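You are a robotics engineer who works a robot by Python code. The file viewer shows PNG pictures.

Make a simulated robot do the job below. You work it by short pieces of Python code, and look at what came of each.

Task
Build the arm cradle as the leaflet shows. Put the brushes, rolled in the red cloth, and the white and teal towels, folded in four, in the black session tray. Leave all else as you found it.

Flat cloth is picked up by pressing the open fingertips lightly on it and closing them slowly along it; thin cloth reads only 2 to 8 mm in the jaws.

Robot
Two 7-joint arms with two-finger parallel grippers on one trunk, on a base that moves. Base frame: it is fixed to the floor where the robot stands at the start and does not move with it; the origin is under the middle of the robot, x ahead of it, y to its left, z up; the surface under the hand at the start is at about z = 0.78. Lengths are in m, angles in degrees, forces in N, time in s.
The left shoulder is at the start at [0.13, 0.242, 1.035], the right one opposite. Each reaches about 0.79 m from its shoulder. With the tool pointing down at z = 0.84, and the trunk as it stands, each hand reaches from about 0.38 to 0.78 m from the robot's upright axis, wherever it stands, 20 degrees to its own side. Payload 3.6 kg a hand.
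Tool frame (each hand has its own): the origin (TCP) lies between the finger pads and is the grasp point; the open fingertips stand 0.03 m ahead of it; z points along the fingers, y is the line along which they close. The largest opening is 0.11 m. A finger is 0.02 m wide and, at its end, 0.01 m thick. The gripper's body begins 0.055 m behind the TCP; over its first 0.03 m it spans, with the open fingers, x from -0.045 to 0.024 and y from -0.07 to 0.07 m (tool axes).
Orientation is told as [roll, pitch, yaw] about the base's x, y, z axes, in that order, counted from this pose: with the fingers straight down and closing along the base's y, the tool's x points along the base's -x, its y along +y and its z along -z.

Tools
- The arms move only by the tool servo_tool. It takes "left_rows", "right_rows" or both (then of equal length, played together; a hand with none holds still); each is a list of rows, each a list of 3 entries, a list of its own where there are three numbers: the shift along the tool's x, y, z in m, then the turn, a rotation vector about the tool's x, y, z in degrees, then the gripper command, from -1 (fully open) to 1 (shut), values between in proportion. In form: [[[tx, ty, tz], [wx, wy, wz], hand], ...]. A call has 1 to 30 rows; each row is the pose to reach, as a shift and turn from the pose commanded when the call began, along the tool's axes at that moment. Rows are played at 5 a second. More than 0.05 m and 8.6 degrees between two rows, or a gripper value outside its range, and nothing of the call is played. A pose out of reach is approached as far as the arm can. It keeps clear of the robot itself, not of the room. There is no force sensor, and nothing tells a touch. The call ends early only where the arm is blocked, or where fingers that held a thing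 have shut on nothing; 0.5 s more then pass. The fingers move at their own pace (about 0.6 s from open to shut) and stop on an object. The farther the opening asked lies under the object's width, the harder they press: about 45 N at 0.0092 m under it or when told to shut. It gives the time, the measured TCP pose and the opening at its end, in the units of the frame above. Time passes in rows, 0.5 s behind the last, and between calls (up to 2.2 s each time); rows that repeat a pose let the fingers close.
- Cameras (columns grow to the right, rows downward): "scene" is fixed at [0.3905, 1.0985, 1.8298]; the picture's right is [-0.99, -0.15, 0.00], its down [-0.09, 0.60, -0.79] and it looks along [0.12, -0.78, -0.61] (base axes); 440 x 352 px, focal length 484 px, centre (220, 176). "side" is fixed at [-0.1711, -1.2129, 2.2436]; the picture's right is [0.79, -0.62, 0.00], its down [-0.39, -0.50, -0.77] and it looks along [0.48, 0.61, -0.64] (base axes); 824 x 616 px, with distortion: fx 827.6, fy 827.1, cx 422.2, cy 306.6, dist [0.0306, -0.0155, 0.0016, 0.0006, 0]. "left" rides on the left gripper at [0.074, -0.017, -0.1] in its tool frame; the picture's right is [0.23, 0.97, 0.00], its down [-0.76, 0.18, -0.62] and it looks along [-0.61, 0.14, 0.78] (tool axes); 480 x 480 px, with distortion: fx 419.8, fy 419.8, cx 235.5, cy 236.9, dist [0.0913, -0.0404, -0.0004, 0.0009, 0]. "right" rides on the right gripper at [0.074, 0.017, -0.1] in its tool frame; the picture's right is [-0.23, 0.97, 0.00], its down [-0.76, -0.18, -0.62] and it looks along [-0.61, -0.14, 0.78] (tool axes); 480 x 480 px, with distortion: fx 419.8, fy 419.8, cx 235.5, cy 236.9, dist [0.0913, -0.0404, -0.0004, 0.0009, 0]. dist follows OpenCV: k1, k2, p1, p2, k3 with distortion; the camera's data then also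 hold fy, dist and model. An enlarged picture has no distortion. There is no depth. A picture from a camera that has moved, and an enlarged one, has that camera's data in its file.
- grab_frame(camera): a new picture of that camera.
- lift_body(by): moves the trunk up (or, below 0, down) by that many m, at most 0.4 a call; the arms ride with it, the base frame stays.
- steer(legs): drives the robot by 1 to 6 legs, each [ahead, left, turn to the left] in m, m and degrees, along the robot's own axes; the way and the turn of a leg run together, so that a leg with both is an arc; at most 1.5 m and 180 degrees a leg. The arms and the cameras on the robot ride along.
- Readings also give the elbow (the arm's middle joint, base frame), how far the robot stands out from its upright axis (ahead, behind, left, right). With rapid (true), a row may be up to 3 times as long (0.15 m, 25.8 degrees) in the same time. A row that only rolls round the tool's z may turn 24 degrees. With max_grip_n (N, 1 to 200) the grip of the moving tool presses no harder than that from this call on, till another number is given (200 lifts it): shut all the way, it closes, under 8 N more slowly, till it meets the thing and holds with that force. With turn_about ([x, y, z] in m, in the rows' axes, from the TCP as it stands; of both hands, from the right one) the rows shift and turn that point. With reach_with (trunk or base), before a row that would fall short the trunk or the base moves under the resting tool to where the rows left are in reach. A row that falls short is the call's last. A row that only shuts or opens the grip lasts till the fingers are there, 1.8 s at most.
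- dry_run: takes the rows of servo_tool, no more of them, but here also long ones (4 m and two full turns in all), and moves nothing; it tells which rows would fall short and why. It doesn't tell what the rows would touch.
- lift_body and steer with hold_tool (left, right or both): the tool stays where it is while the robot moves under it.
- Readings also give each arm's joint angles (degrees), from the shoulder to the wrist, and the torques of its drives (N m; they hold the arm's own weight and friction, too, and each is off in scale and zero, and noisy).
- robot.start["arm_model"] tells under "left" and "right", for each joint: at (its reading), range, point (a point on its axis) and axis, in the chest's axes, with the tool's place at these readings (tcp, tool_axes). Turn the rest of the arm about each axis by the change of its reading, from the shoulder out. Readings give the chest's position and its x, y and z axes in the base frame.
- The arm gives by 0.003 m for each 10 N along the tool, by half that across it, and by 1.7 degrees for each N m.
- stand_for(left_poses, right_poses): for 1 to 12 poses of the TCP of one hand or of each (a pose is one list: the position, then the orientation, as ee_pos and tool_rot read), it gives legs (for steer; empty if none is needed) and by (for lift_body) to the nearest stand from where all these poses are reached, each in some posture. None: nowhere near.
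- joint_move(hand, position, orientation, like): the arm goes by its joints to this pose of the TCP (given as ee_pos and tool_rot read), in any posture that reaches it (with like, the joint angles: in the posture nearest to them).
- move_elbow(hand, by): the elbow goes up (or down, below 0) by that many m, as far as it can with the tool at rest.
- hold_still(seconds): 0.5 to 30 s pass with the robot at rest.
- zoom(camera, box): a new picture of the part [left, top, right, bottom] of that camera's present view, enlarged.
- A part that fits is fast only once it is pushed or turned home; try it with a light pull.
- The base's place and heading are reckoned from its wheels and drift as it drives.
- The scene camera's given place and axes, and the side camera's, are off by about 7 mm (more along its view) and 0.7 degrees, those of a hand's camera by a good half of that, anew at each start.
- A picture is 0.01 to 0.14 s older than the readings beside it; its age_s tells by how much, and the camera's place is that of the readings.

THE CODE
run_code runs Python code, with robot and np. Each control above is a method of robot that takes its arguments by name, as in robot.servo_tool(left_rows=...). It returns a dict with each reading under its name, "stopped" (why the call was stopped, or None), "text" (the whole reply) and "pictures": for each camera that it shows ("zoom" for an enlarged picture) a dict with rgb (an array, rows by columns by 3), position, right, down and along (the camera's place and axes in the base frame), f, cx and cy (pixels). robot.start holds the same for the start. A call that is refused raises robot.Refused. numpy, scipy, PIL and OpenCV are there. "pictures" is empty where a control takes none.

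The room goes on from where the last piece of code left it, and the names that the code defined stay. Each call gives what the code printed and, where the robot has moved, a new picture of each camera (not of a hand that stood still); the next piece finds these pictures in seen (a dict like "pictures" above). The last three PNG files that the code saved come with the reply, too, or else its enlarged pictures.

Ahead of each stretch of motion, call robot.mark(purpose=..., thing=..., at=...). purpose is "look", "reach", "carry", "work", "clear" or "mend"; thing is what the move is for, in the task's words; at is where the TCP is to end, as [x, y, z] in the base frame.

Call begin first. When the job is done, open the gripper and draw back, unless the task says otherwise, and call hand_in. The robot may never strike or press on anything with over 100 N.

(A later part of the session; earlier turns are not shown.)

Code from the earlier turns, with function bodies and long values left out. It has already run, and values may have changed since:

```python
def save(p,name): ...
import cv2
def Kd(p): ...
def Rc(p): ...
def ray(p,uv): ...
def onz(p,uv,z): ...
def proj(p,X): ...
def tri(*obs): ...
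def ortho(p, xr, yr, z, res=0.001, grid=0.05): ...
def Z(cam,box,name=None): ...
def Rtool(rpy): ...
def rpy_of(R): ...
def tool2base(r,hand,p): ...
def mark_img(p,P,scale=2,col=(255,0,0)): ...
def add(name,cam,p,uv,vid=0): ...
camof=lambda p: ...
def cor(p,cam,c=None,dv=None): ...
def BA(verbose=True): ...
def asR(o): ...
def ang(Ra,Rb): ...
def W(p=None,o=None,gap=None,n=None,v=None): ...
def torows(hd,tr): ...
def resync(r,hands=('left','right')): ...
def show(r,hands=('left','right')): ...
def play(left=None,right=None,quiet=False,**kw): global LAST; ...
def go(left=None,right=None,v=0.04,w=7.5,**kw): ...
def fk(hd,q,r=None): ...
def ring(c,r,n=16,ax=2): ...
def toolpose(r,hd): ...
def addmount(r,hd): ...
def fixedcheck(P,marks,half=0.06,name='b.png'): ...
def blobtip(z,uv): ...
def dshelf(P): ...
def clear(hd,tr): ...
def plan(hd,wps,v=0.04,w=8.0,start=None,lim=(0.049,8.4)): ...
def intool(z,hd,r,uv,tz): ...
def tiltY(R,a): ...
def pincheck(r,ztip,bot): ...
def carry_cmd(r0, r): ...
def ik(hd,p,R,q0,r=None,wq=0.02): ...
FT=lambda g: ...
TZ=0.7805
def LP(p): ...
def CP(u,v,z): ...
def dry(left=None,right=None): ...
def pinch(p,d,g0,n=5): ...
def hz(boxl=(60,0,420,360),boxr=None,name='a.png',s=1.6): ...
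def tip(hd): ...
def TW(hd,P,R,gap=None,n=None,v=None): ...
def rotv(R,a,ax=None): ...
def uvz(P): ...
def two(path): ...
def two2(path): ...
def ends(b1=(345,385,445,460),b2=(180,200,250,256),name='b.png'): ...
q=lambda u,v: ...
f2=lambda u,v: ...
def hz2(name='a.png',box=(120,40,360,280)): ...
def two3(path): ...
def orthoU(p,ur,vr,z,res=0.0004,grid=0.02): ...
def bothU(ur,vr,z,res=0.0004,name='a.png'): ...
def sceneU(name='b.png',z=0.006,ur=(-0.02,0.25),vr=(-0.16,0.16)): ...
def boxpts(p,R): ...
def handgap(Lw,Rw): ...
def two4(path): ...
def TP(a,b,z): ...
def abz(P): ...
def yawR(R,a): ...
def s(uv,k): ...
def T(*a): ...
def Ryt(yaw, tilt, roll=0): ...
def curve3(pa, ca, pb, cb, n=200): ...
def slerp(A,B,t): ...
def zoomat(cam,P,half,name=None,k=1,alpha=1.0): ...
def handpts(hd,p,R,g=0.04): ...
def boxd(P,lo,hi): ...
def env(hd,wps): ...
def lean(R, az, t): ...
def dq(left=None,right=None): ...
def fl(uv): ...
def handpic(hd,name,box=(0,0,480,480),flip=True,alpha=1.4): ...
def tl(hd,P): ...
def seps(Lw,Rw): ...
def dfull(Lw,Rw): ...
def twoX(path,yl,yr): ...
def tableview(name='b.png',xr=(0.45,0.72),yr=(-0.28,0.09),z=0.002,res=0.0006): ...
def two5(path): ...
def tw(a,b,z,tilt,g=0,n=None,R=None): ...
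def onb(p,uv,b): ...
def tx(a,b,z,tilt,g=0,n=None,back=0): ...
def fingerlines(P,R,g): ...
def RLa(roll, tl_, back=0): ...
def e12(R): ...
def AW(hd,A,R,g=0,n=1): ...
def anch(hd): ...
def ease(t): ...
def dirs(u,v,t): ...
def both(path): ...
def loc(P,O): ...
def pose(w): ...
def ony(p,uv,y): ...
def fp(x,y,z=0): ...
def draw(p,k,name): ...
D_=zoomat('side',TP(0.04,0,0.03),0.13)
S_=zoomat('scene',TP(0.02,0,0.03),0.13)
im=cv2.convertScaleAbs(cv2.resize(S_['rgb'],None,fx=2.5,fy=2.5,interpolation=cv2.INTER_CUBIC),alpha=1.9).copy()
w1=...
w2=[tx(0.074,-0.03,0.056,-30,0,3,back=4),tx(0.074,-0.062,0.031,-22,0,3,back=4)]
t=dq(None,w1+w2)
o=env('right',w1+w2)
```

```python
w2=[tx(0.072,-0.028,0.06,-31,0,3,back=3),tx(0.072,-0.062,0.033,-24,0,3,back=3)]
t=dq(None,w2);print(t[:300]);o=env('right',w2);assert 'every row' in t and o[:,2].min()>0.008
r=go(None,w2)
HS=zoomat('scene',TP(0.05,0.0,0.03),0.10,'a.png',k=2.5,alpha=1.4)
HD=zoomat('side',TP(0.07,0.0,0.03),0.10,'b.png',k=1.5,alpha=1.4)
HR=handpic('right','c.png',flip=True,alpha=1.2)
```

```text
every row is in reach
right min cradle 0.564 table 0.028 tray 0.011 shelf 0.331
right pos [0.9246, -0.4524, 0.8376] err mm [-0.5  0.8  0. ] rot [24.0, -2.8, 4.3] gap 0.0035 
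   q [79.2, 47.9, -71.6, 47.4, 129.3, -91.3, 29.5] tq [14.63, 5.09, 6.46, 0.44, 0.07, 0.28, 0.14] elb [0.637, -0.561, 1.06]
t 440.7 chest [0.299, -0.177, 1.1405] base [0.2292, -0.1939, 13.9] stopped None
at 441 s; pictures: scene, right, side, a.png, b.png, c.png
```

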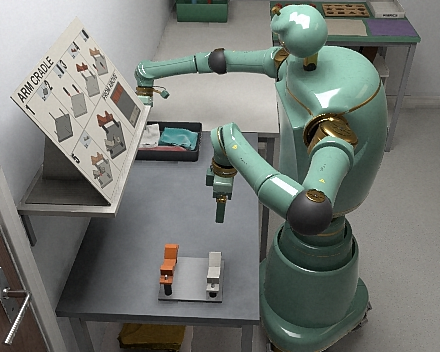

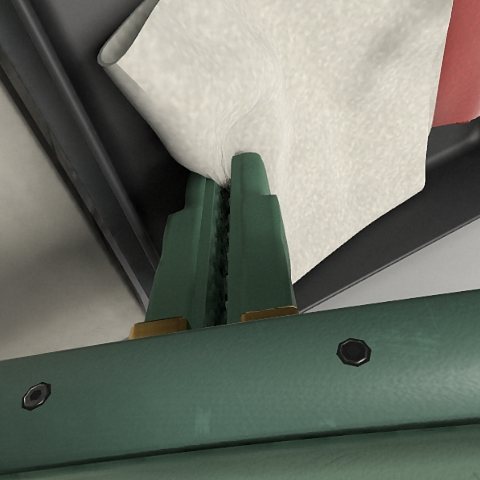

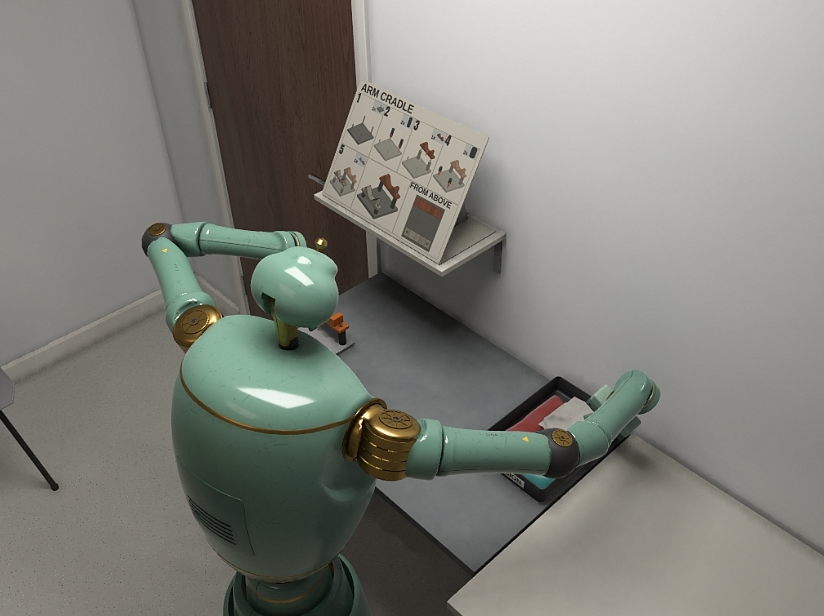

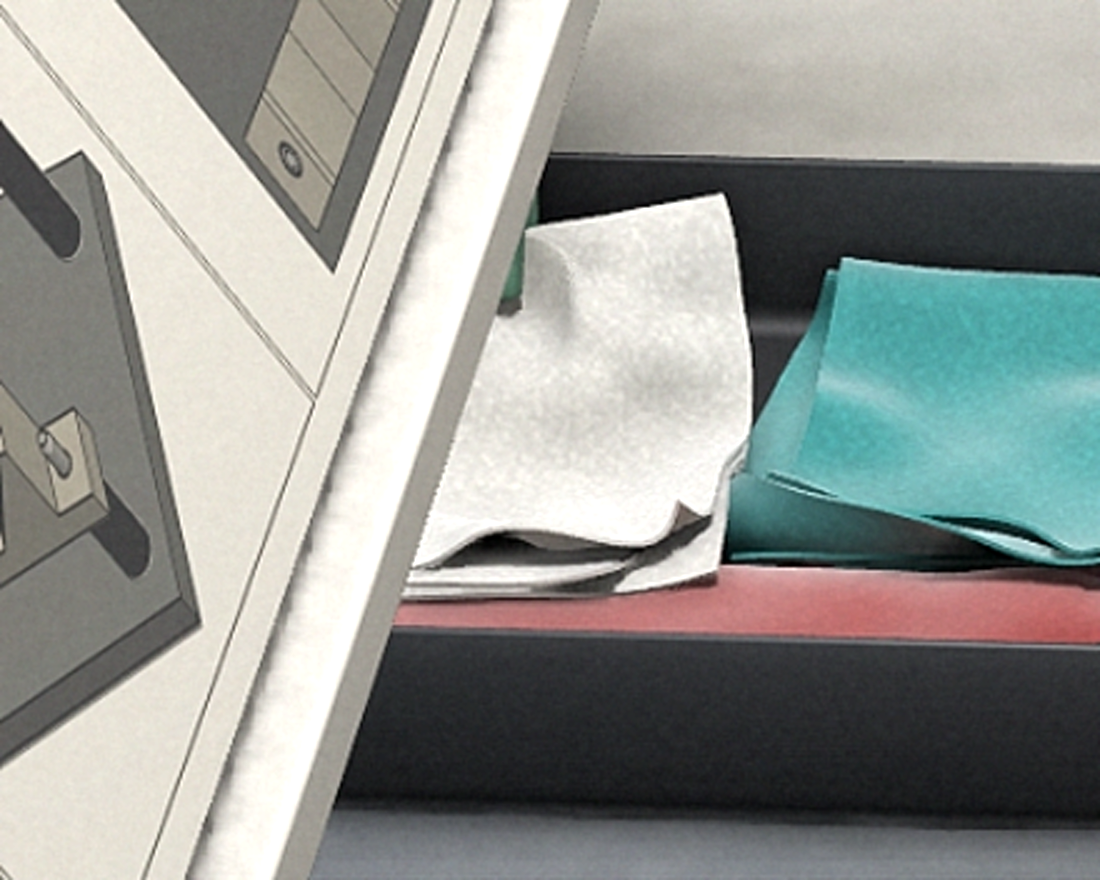

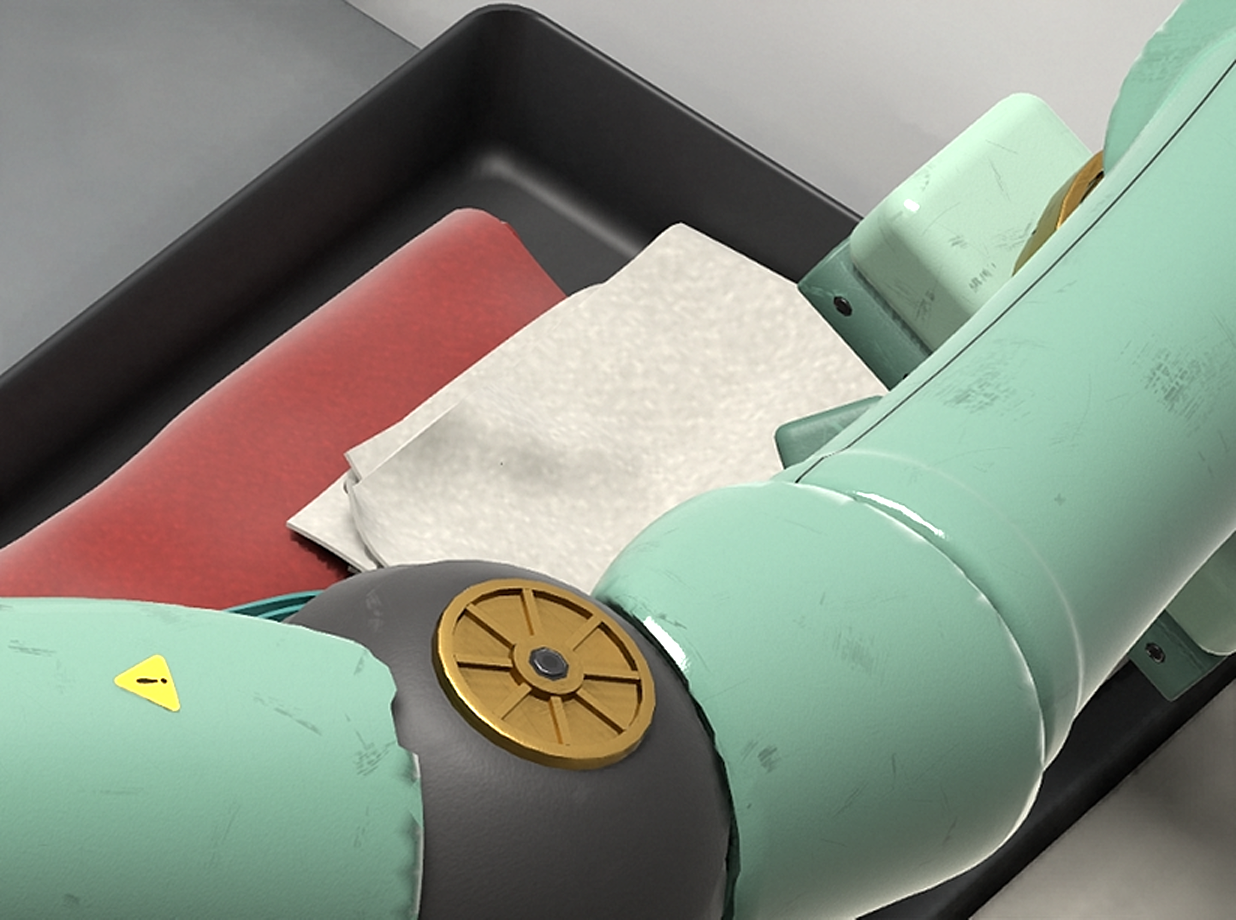

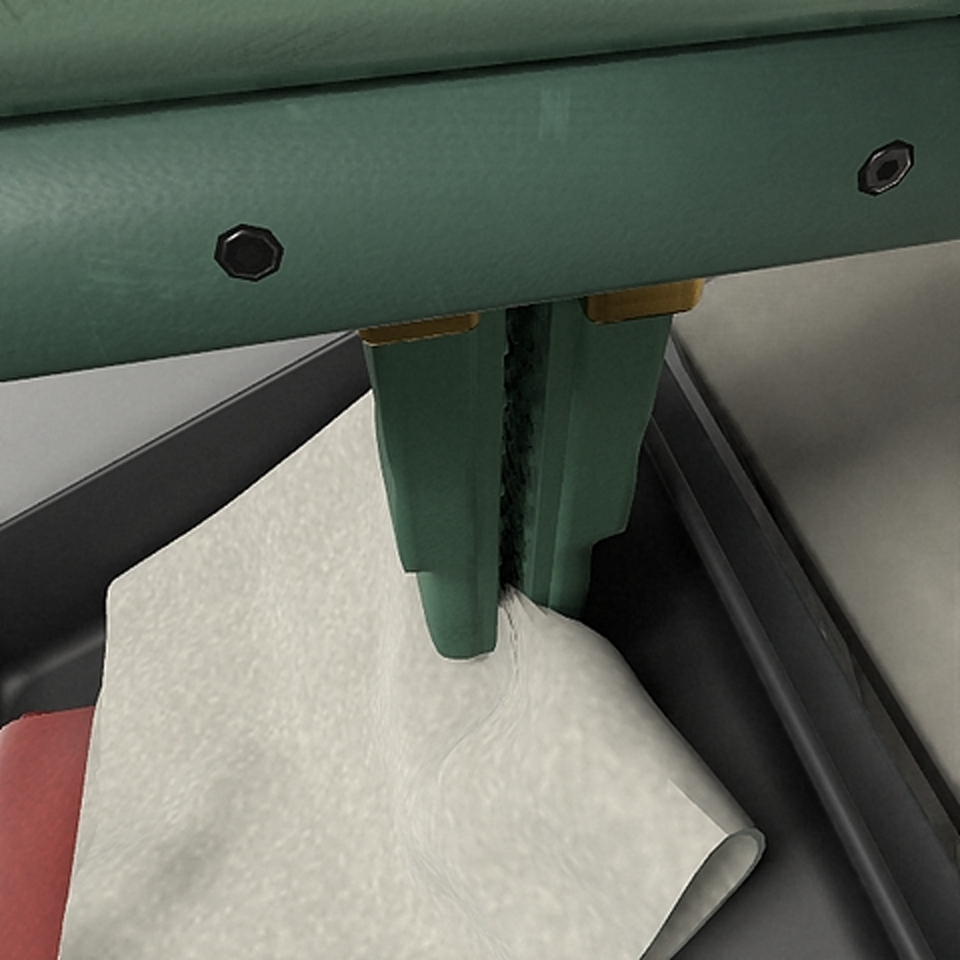

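```python
for nm,uv,z in [('top tip',(680,225),0.028),('bump',(590,288),0.02),('c1',(287,523),0.022),('c2',(345,455),0.026),('c3',(345,482),0.035)]:
    print(nm,abz(onz(HD,s(uv,1.5),TZ+z)))
HD2=zoomat('side',TP(0.11,0.03,0.025),0.045,'a.png',k=1.5,alpha=1.3)
HS2=zoomat('scene',TP(0.025,0.02,0.03),0.05,'b.png',k=2.5,alpha=1.3)
HR2=handpic('right','c.png',box=(280,40,480,240),flip=True,alpha=1.3)
```

```text
top tip [0.1368 0.0376 0.028 ]
bump [0.1139 0.0437 0.02  ]
c1 [0.0103 0.0445 0.022 ]
c2 [0.0315 0.0463 0.026 ]
c3 [0.0184 0.0364 0.035 ]
at 441 s; pictures: a.png, b.png, c.png
```

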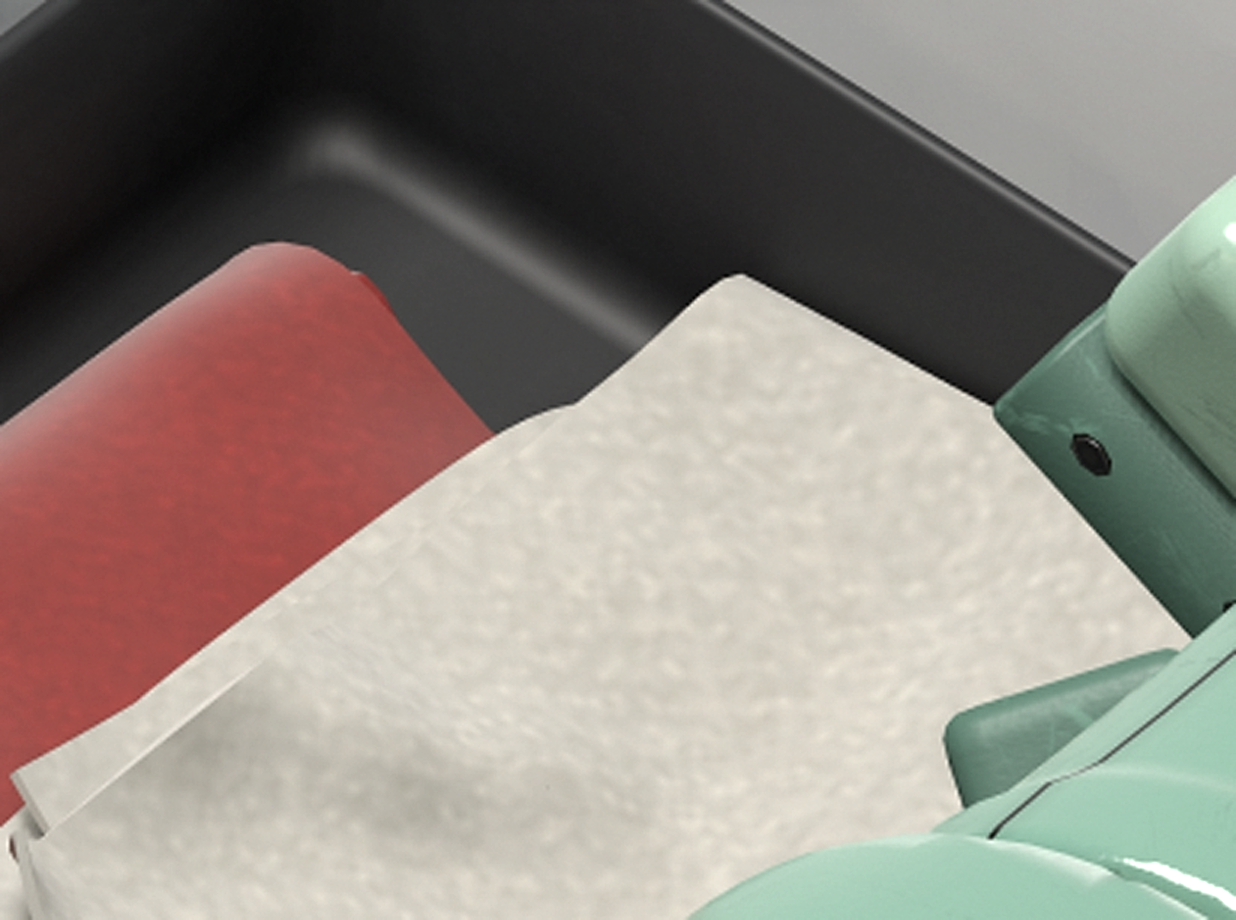

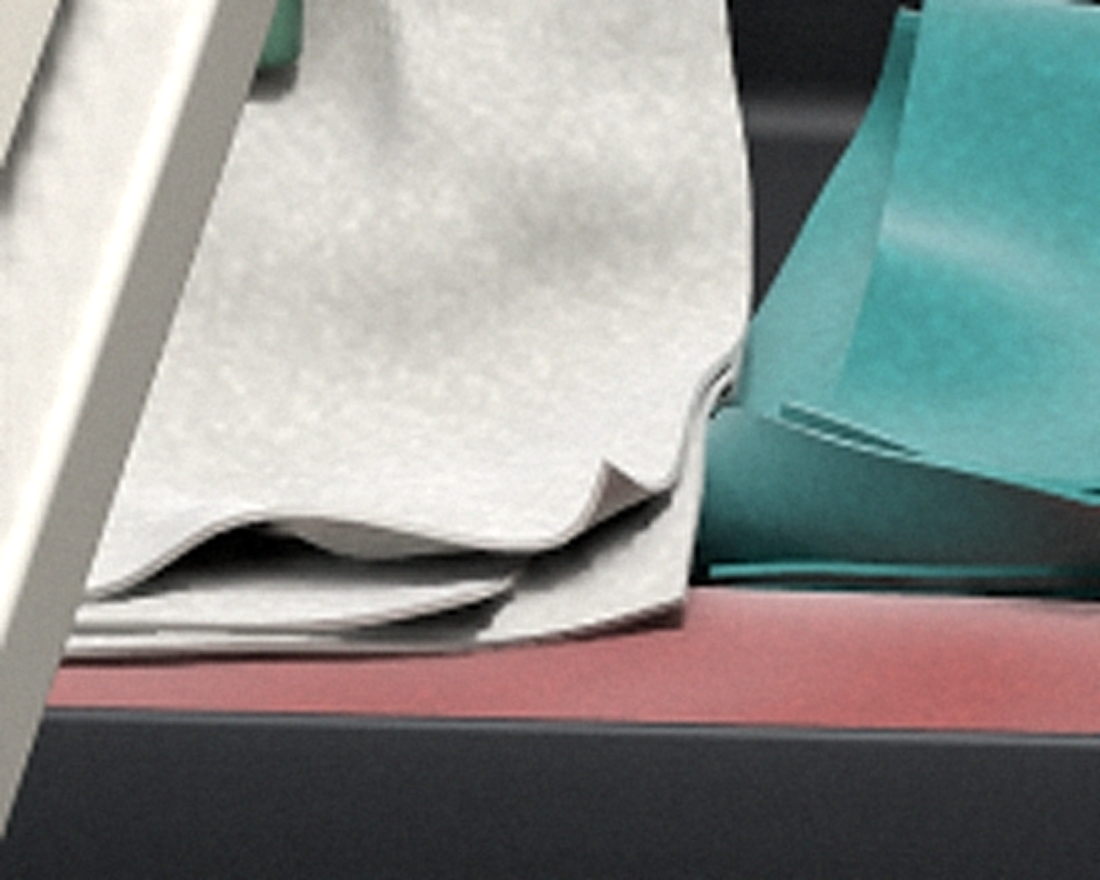

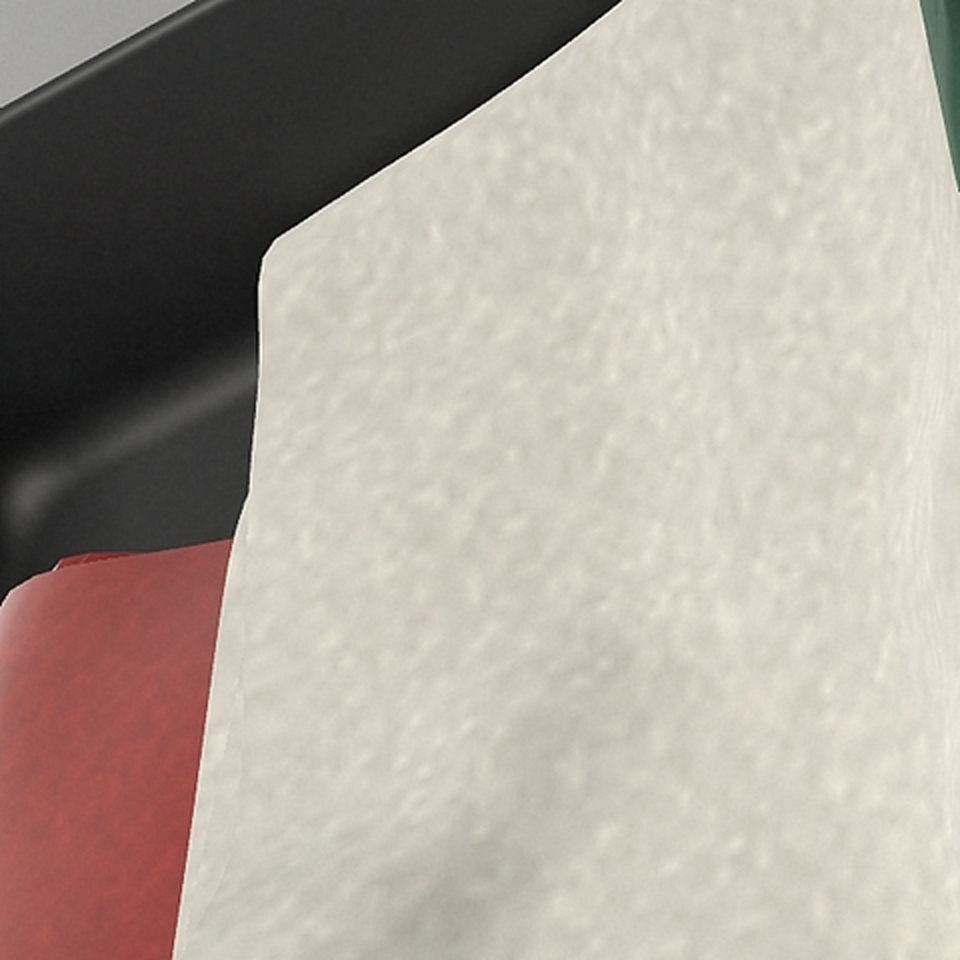

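```python
w0=tx(0.072,-0.063,0.026,-22,0,2,back=3);R=w0['o'];T0=TP(0.072,-0.063,0.026)
w3=[TW('right',T0+0.0085*R[:,1],R,0.02,3),TW('right',T0+0.009*R[:,1]-0.04*R[:,2],R,0.022,3),tx(0.06,-0.045,0.115,-8,0.03,3,back=3)]
t=dq(None,[w0]+w3);print(t[:300]);o=env('right',[w0]+w3);assert 'every row' in t and o[:,2].min()>0.004
r=go(None,[w0],quiet=True)
robot.mark(purpose='clear',thing='white towel',at=list(w3[-1]['p']))
r=go(None,w3)
HS=zoomat('scene',TP(0.0,0.0,0.03),0.12,'a.png',k=2.5,alpha=1.4)
HD=zoomat('side',TP(0.05,0.0,0.03),0.11,'b.png',k=1.5,alpha=1.4)
HR=handpic('right','c.png',flip=True,alpha=1.2)
```

```text
every row is in reach
right min cradle 0.568 table 0.021 tray 0.008 shelf 0.314
right pos [0.9103, -0.429, 0.9223] err mm [-0.5  0.5  0.4] rot [7.7, -3.3, 5.1] gap 0.0302 
   q [93.0, 51.9, -81.4, 68.7, 121.4, -101.2, 56.2] tq [13.9, 1.45, 7.95, -0.63, -0.05, 0.03, 0.08] elb [0.6382, -0.5761, 1.112]
t 443.9 chest [0.2984, -0.1771, 1.1414] base [0.2292, -0.1939, 13.9] stopped None
at 444 s; pictures: scene, right, side, a.png, b.png, c.png
```

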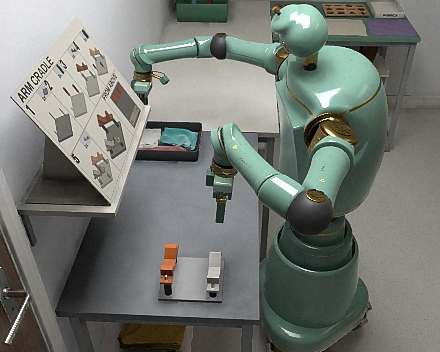

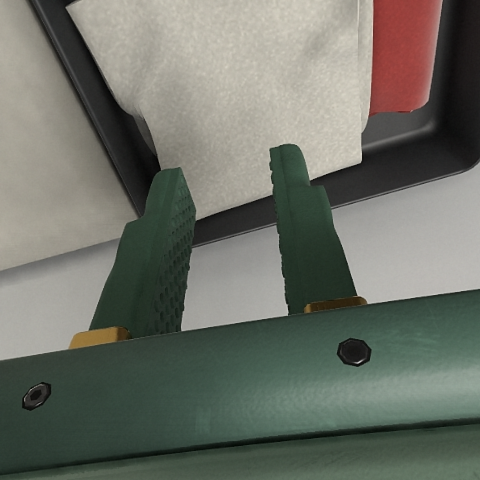

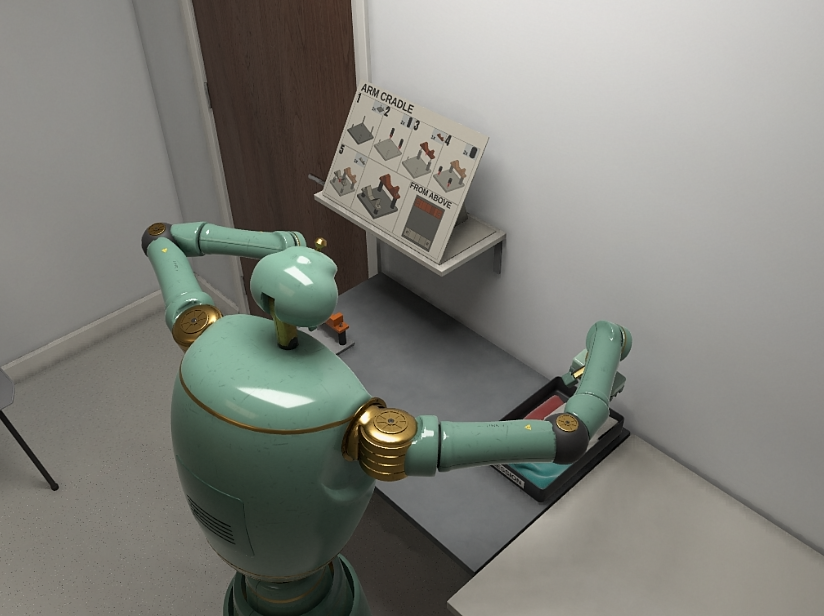

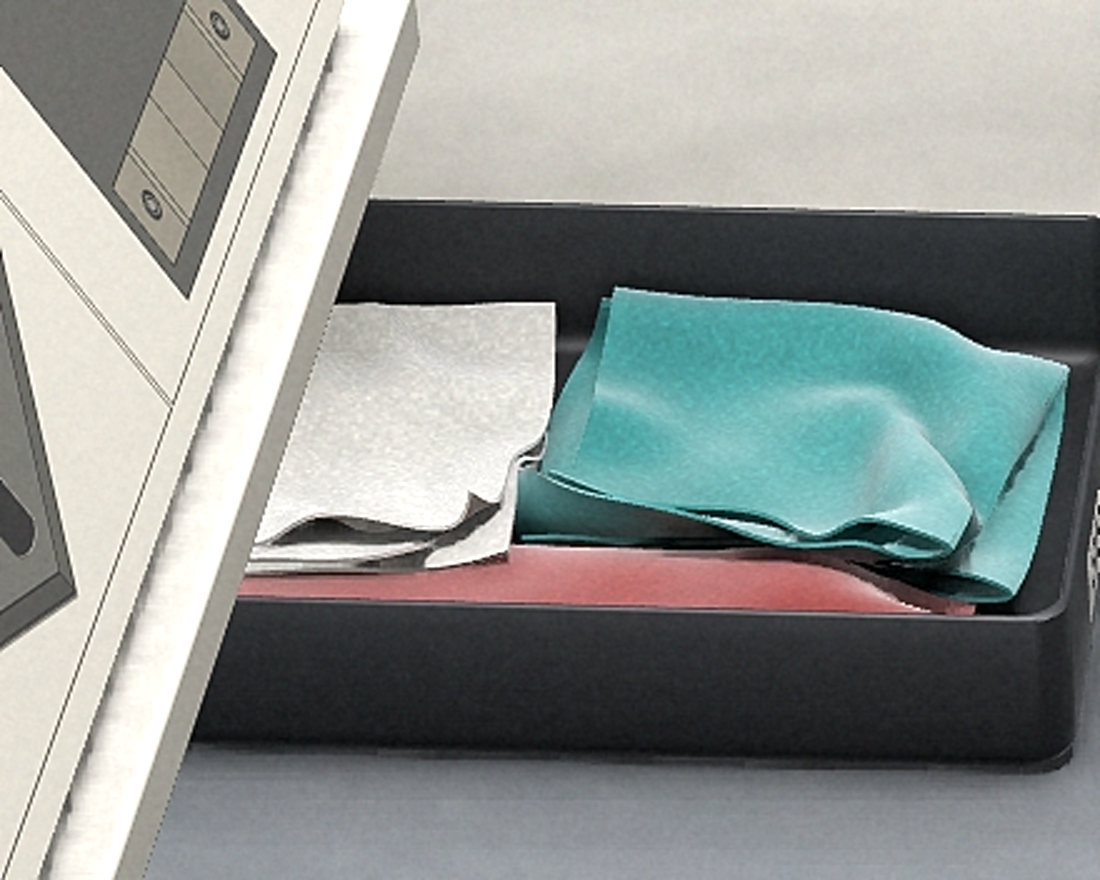

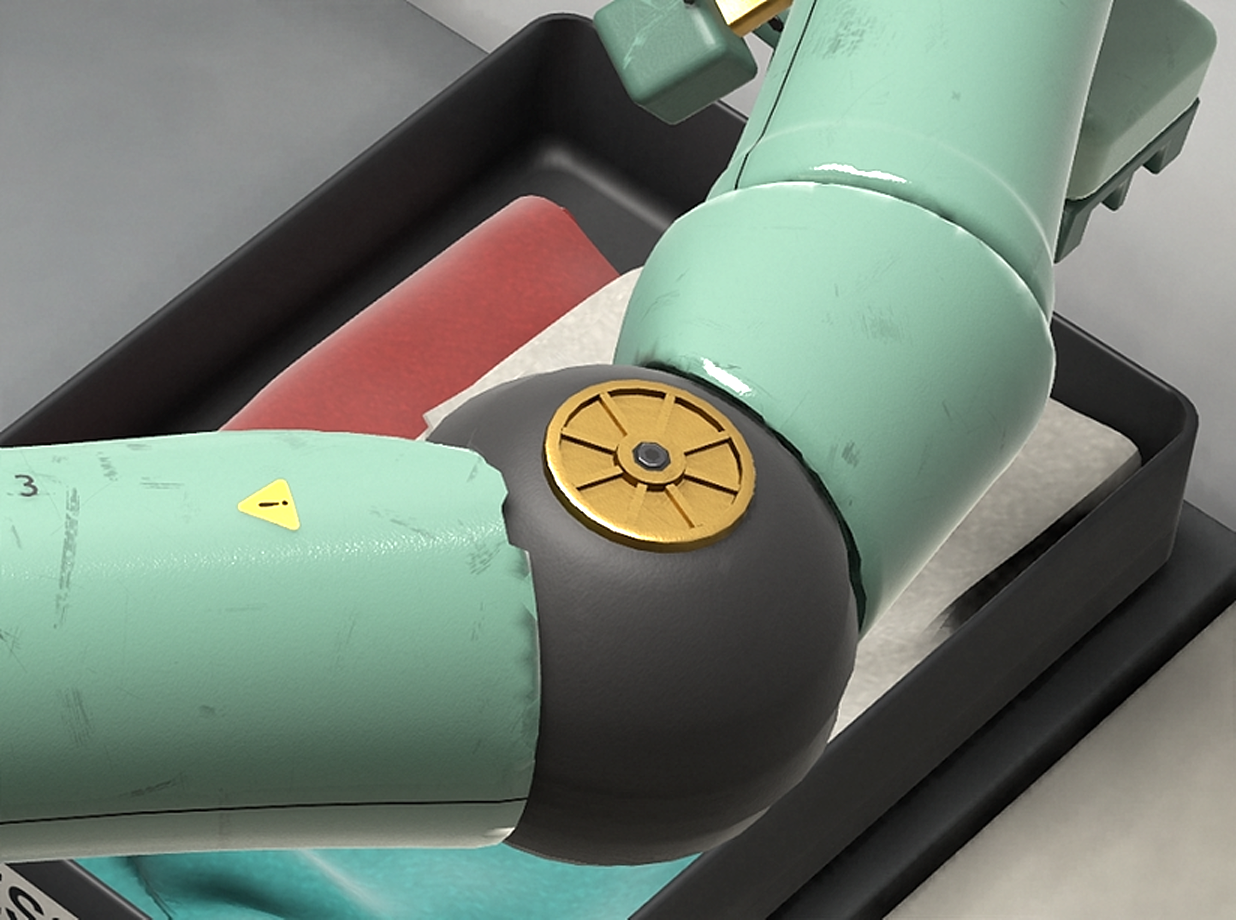

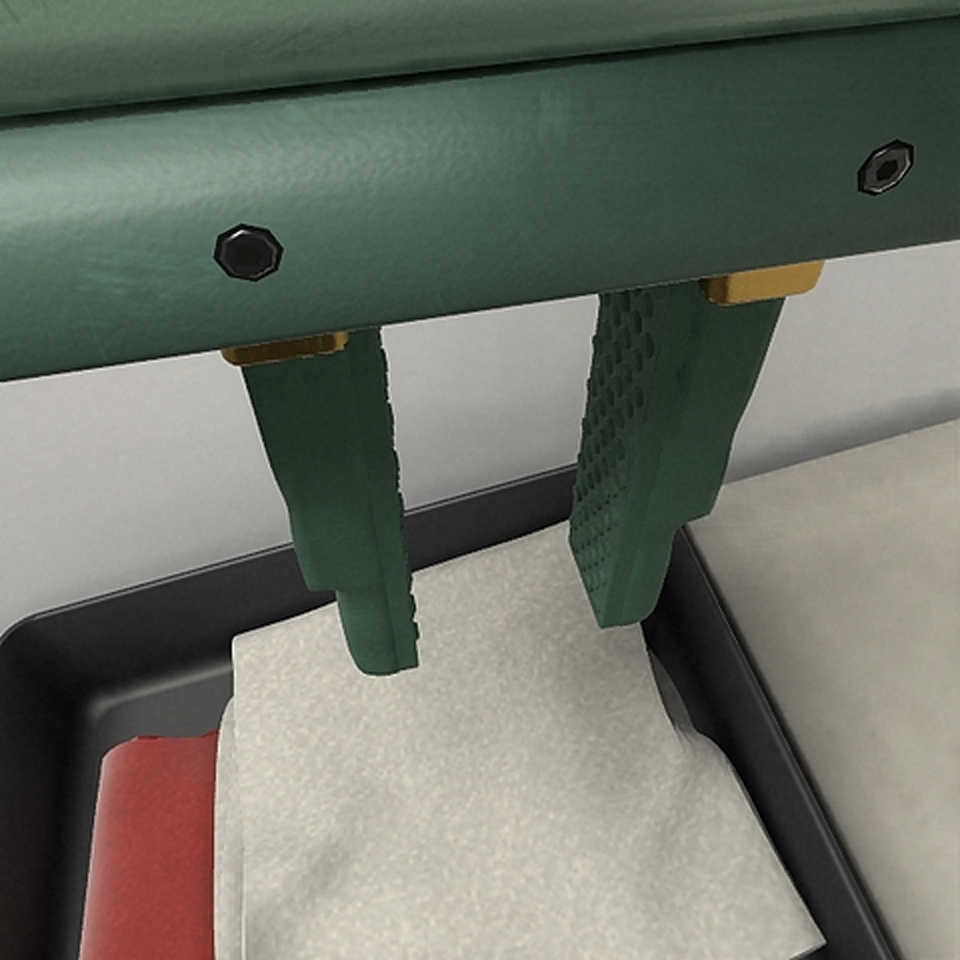

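```python
w=[tx(0.02,-0.025,0.105,-3,0.015,2,back=1),tx(-0.012,-0.005,0.082,0,0.004,3,back=0)]
t=dq(None,w);print(t[:300]);o=env('right',w);assert 'every row' in t
robot.mark(purpose='mend',thing='teal towel',at=list(w[-1]['p']))
r=go(None,w)
HS=zoomat('scene',TP(0.0,0.01,0.03),0.06,'a.png',k=2.5,alpha=1.4)
HR=handpic('right','c.png',flip=True,alpha=1.2)
```

```text
every row is in reach
right min cradle 0.498 table 0.082 tray 0.068 shelf 0.264
right pos [0.836, -0.3915, 0.8898] err mm [-0.5  0.6  0.6] rot [-0.3, -0.1, 5.7] gap 0.0046 
   q [92.1, 55.1, -87.6, 90.7, 116.6, -102.8, 76.2] tq [13.18, 1.37, 8.61, -0.81, -0.14, -0.05, 0.07] elb [0.6282, -0.5911, 1.1082]
t 445.3 chest [0.2985, -0.1771, 1.1414] base [0.2292, -0.1939, 13.9] stopped None
at 445 s; pictures: scene, right, side, a.png, c.png
```

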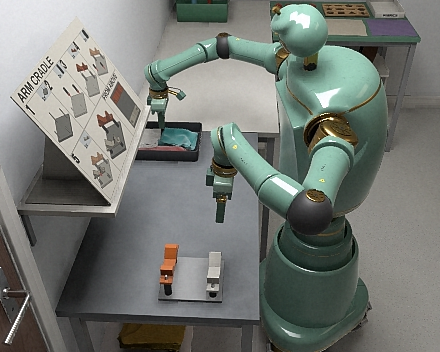

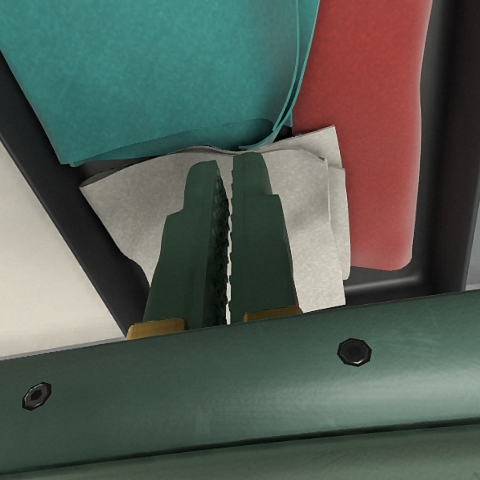

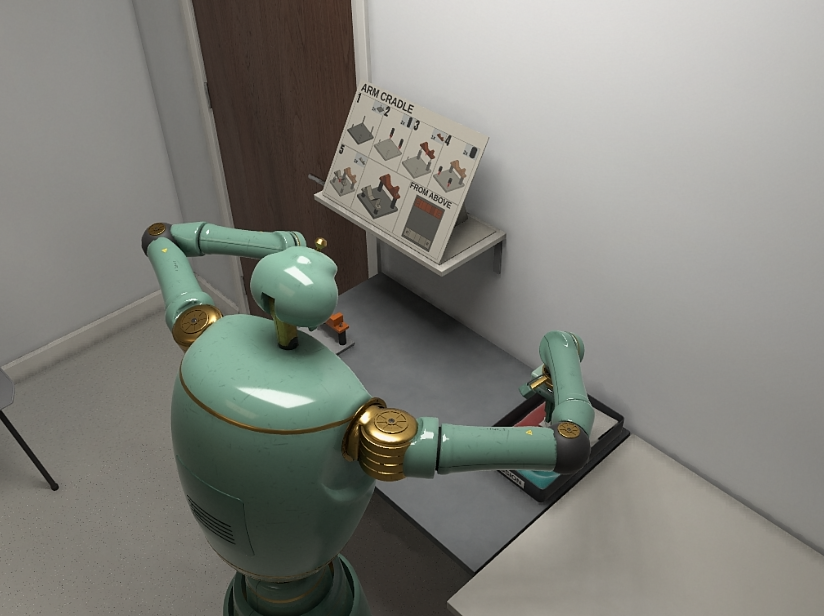

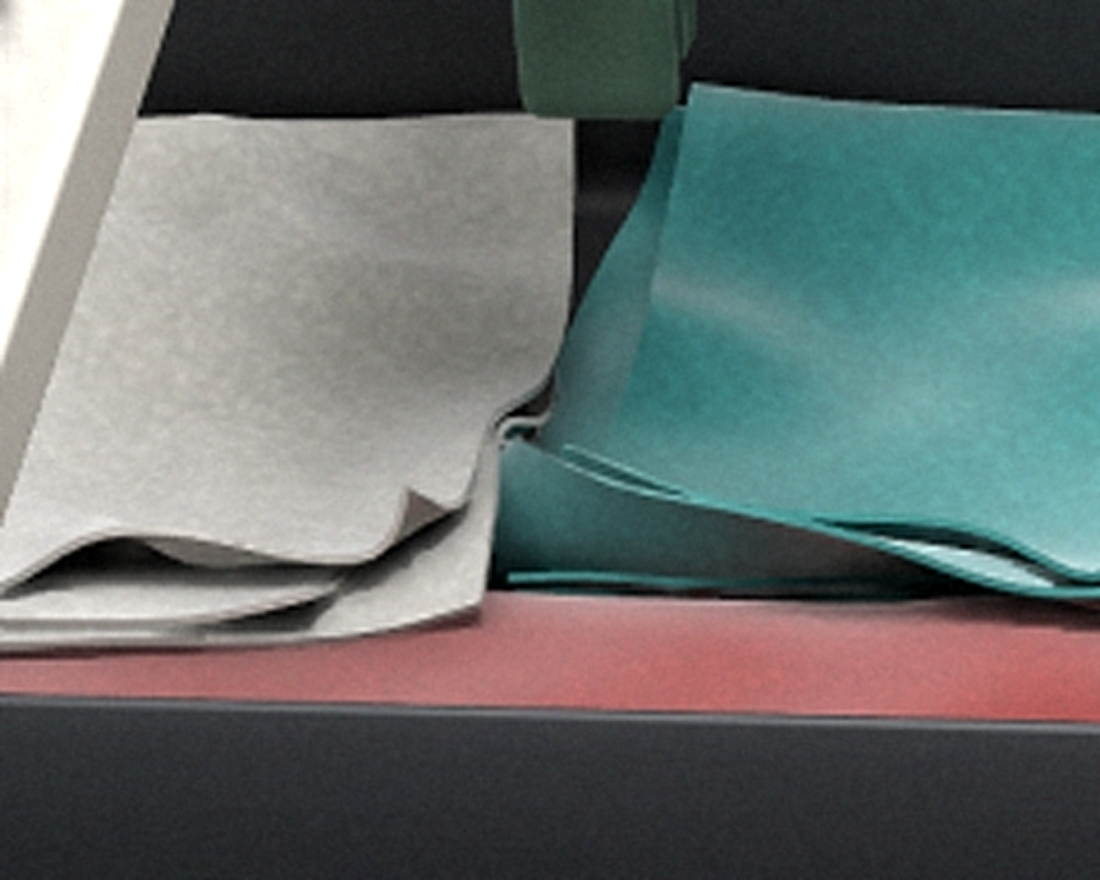

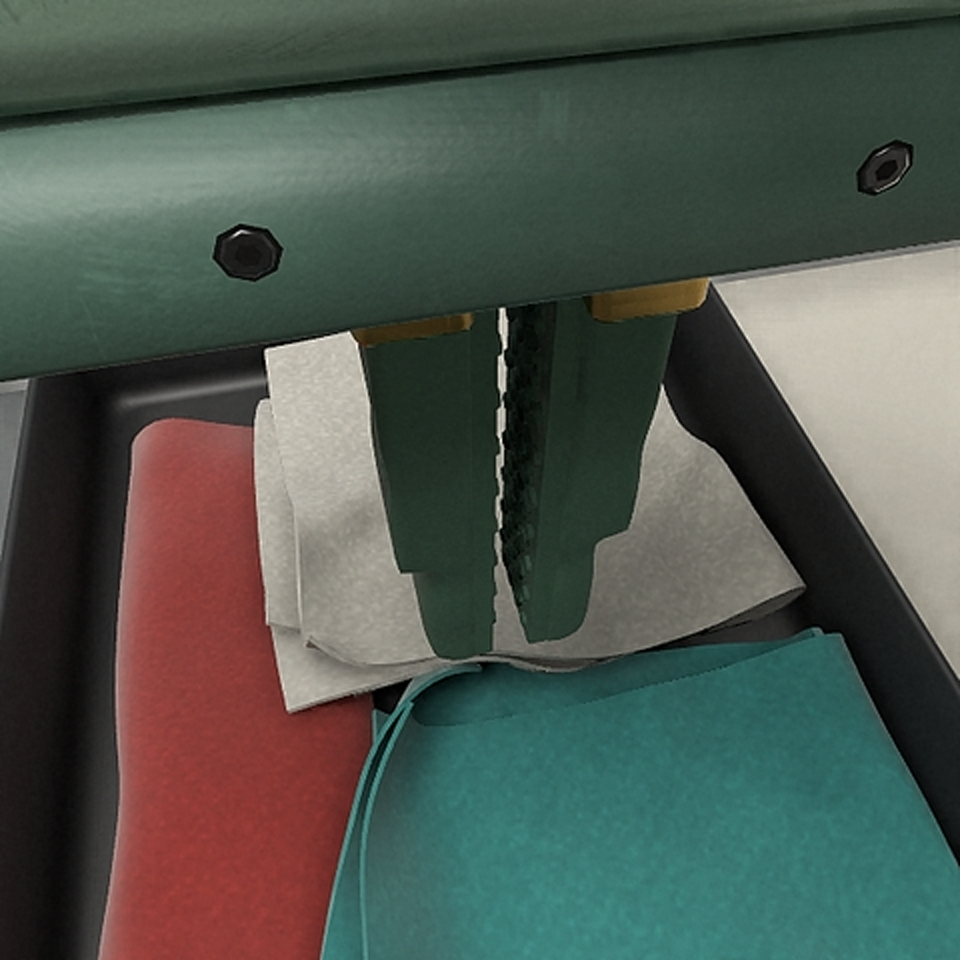

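```python
for nm,uh,us in [('inner corner',(480,667),(508,432)),('top corner',(412,700),(565,447)),('lower-half corner',(374,711),(510,577)),('white c1',(287,712),(481,605)),('white top corner',(308,643),(408,487)),('white fold near',(805,588),(574,119)),('teal fold far',(842,634),(692,84))]:
    P,e=tri((HR,fl(uh)),(HS,s(us,2.5)));print(nm,abz(P),e)
cv=curve3(HR,[fl(u) for u in [(390,735),(372,790),(363,850),(365,940)]],HS,[s(u,2.5) for u in [(565,447),(680,492),(820,520),(950,522),(1080,572)]])
for P,e in cv: print(abz(P),round(e,4))
```

```text
inner corner [ 0.0093 -0.0061  0.0204] [0.0029, 0.0029]
top corner [-0.0015  0.012   0.031 ] [0.002, 0.002]
lower-half corner [0.0055 0.0213 0.0152] [0.0024, 0.0024]
white c1 [0.0057 0.0408 0.0239] [0.0024, 0.0024]
white top corner [0.0156 0.0328 0.0371] [0.0029, 0.0029]
white fold near [ 0.0157 -0.0985  0.0132] [0.0023, 0.0023]
teal fold far [-0.0026 -0.0972  0.0207] [0.0024, 0.0024]
[-0.011   0.0183  0.0317] 0.0
[-0.0222  0.0238  0.032 ] 0.0
[-0.0337  0.0272  0.0321] 0.0001
[-0.05    0.0289  0.0327] 0.0001
at 445 s; pictures: none, as the robot has not moved
```

```python
print(abz(onz(HS,s((508,432),2.5),TZ+0.024)),abz(onz(HS,s((555,380),2.5),TZ+0.018)))
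w=[tx(-0.005,-0.026,0.04,0,0.003,2),tx(-0.003,-0.025,0.018,0,0.003,2),tx(-0.003,-0.005,0.019,0,0.003,3),tx(-0.004,0.014,0.025,0,0.003,3)]
t=dq(None,w);print(t[:300]);o=env('right',w);assert 'every row' in t
robot.mark(purpose='mend',thing='teal towel',at=list(w[-1]['p']))
r=go(None,w)
HS=zoomat('scene',TP(0.0,0.01,0.03),0.06,'a.png',k=2.5,alpha=1.4)
HR=handpic('right','c.png',flip=True,alpha=1.2)
```

```text
[ 0.0112 -0.003   0.024 ] [ 0.0086 -0.0253  0.018 ]
every row is in reach
right min cradle 0.475 table 0.018 tray 0.053 shelf 0.254
right pos [0.8422, -0.3708, 0.8326] err mm [-0.5  1.6  0.4] rot [-0.3, 0.0, 5.4] gap 0.0035 
   q [85.4, 49.9, -87.5, 85.2, 109.4, -95.8, 73.6] tq [13.58, 2.36, 8.21, -0.04, -0.27, 0.08, 0.15] elb [0.638, -0.5681, 1.079]
t 447.8 chest [0.2985, -0.1771, 1.1414] base [0.2292, -0.1939, 13.9] stopped None
at 448 s; pictures: scene, right, side, a.png, c.png
```

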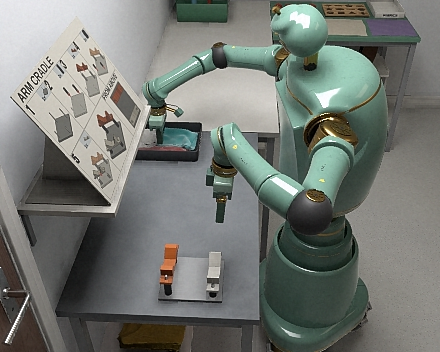

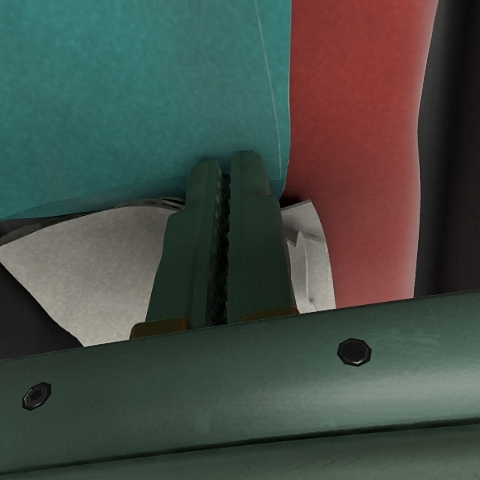

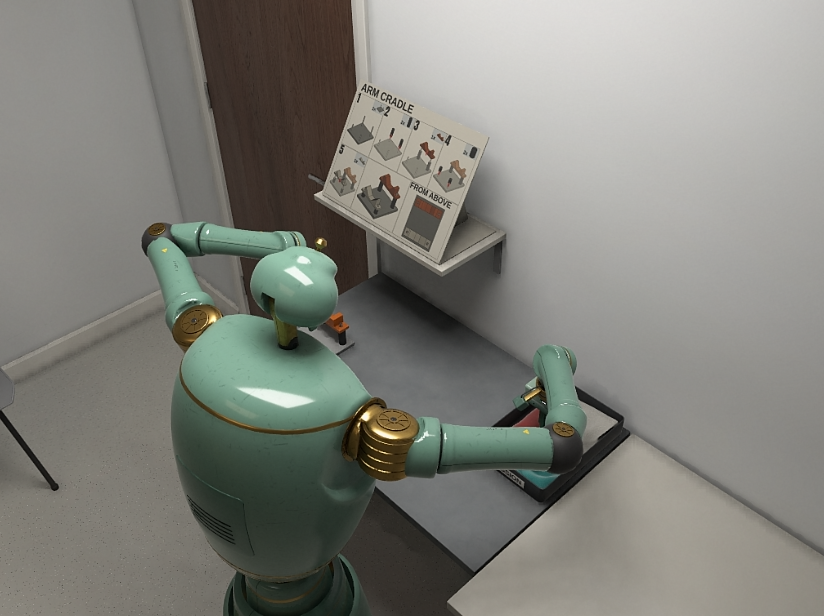

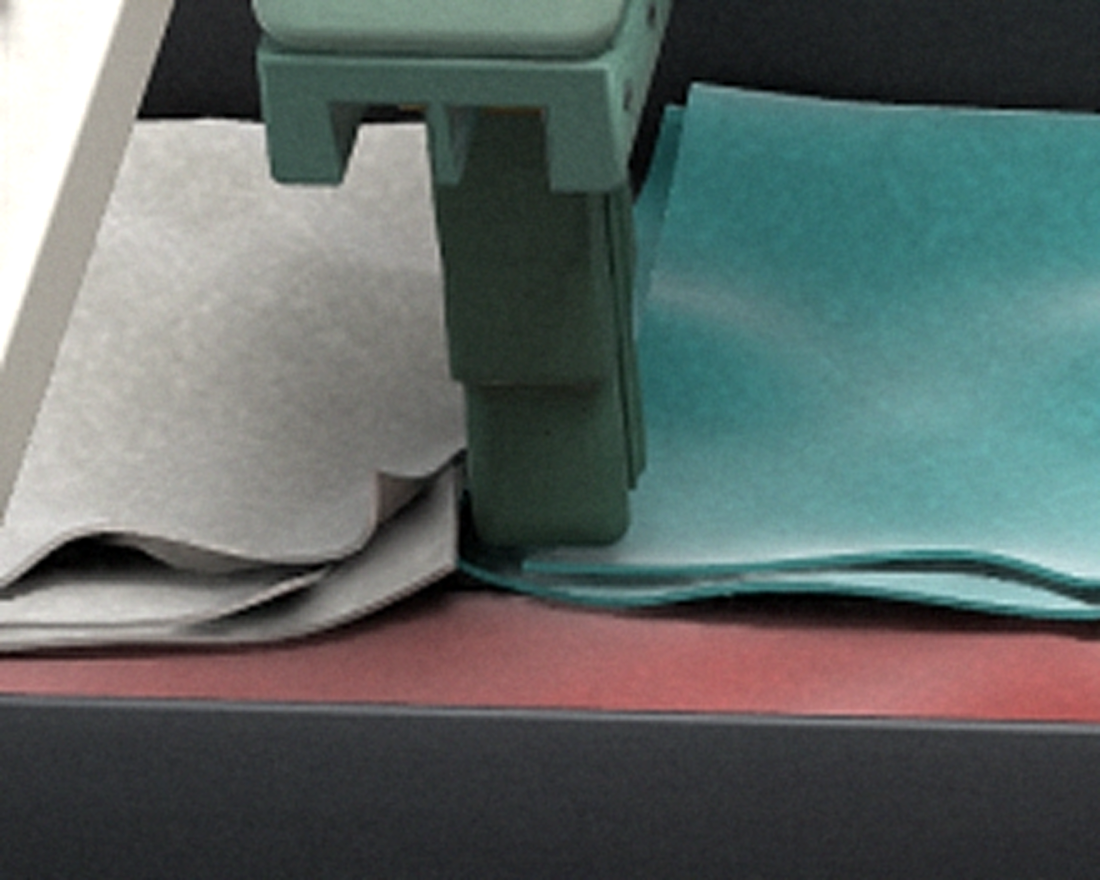

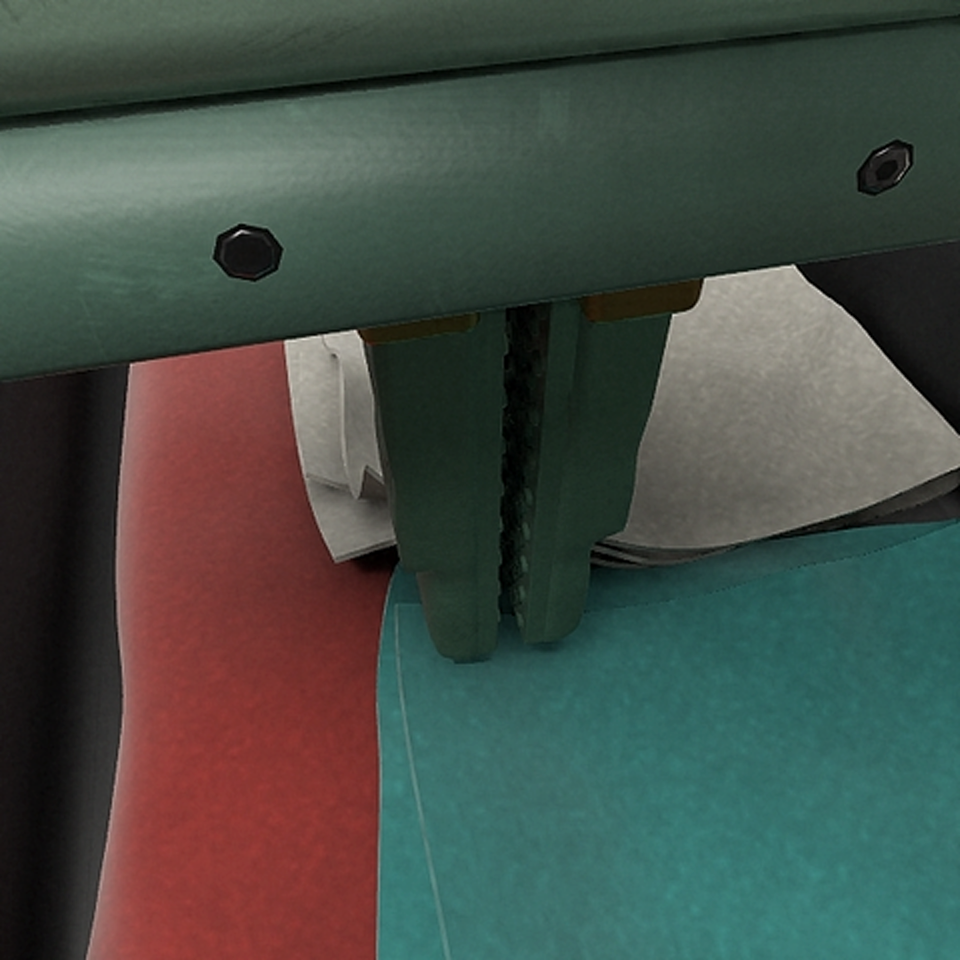

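```python
w=[tx(-0.007,0.014,0.04,0,0.003,2),tx(-0.02,0.012,0.095,0,0.02,3)]
t=dq(None,w);print(t[:300]);assert 'every row' in t
robot.mark(purpose='clear',thing='teal towel',at=list(w[-1]['p']))
r=go(None,w)
HS=zoomat('scene',TP(0.0,0.01,0.03),0.06,'a.png',k=2.5,alpha=1.4)
HR=handpic('right','c.png',flip=True,alpha=1.2)
```

```text
every row is in reach
right pos [0.8265, -0.3752, 0.9026] err mm [-0.5  0.7  0.4] rot [-0.2, -0.3, 5.3] gap 0.0197 
   q [93.3, 54.5, -87.3, 93.8, 118.0, -104.9, 81.1] tq [13.15, 1.21, 8.41, -0.88, -0.13, -0.08, 0.09] elb [0.6301, -0.5882, 1.112]
t 449.3 chest [0.2987, -0.1771, 1.1414] base [0.2292, -0.1939, 13.9] stopped None
at 449 s; pictures: scene, right, side, a.png, c.png
```

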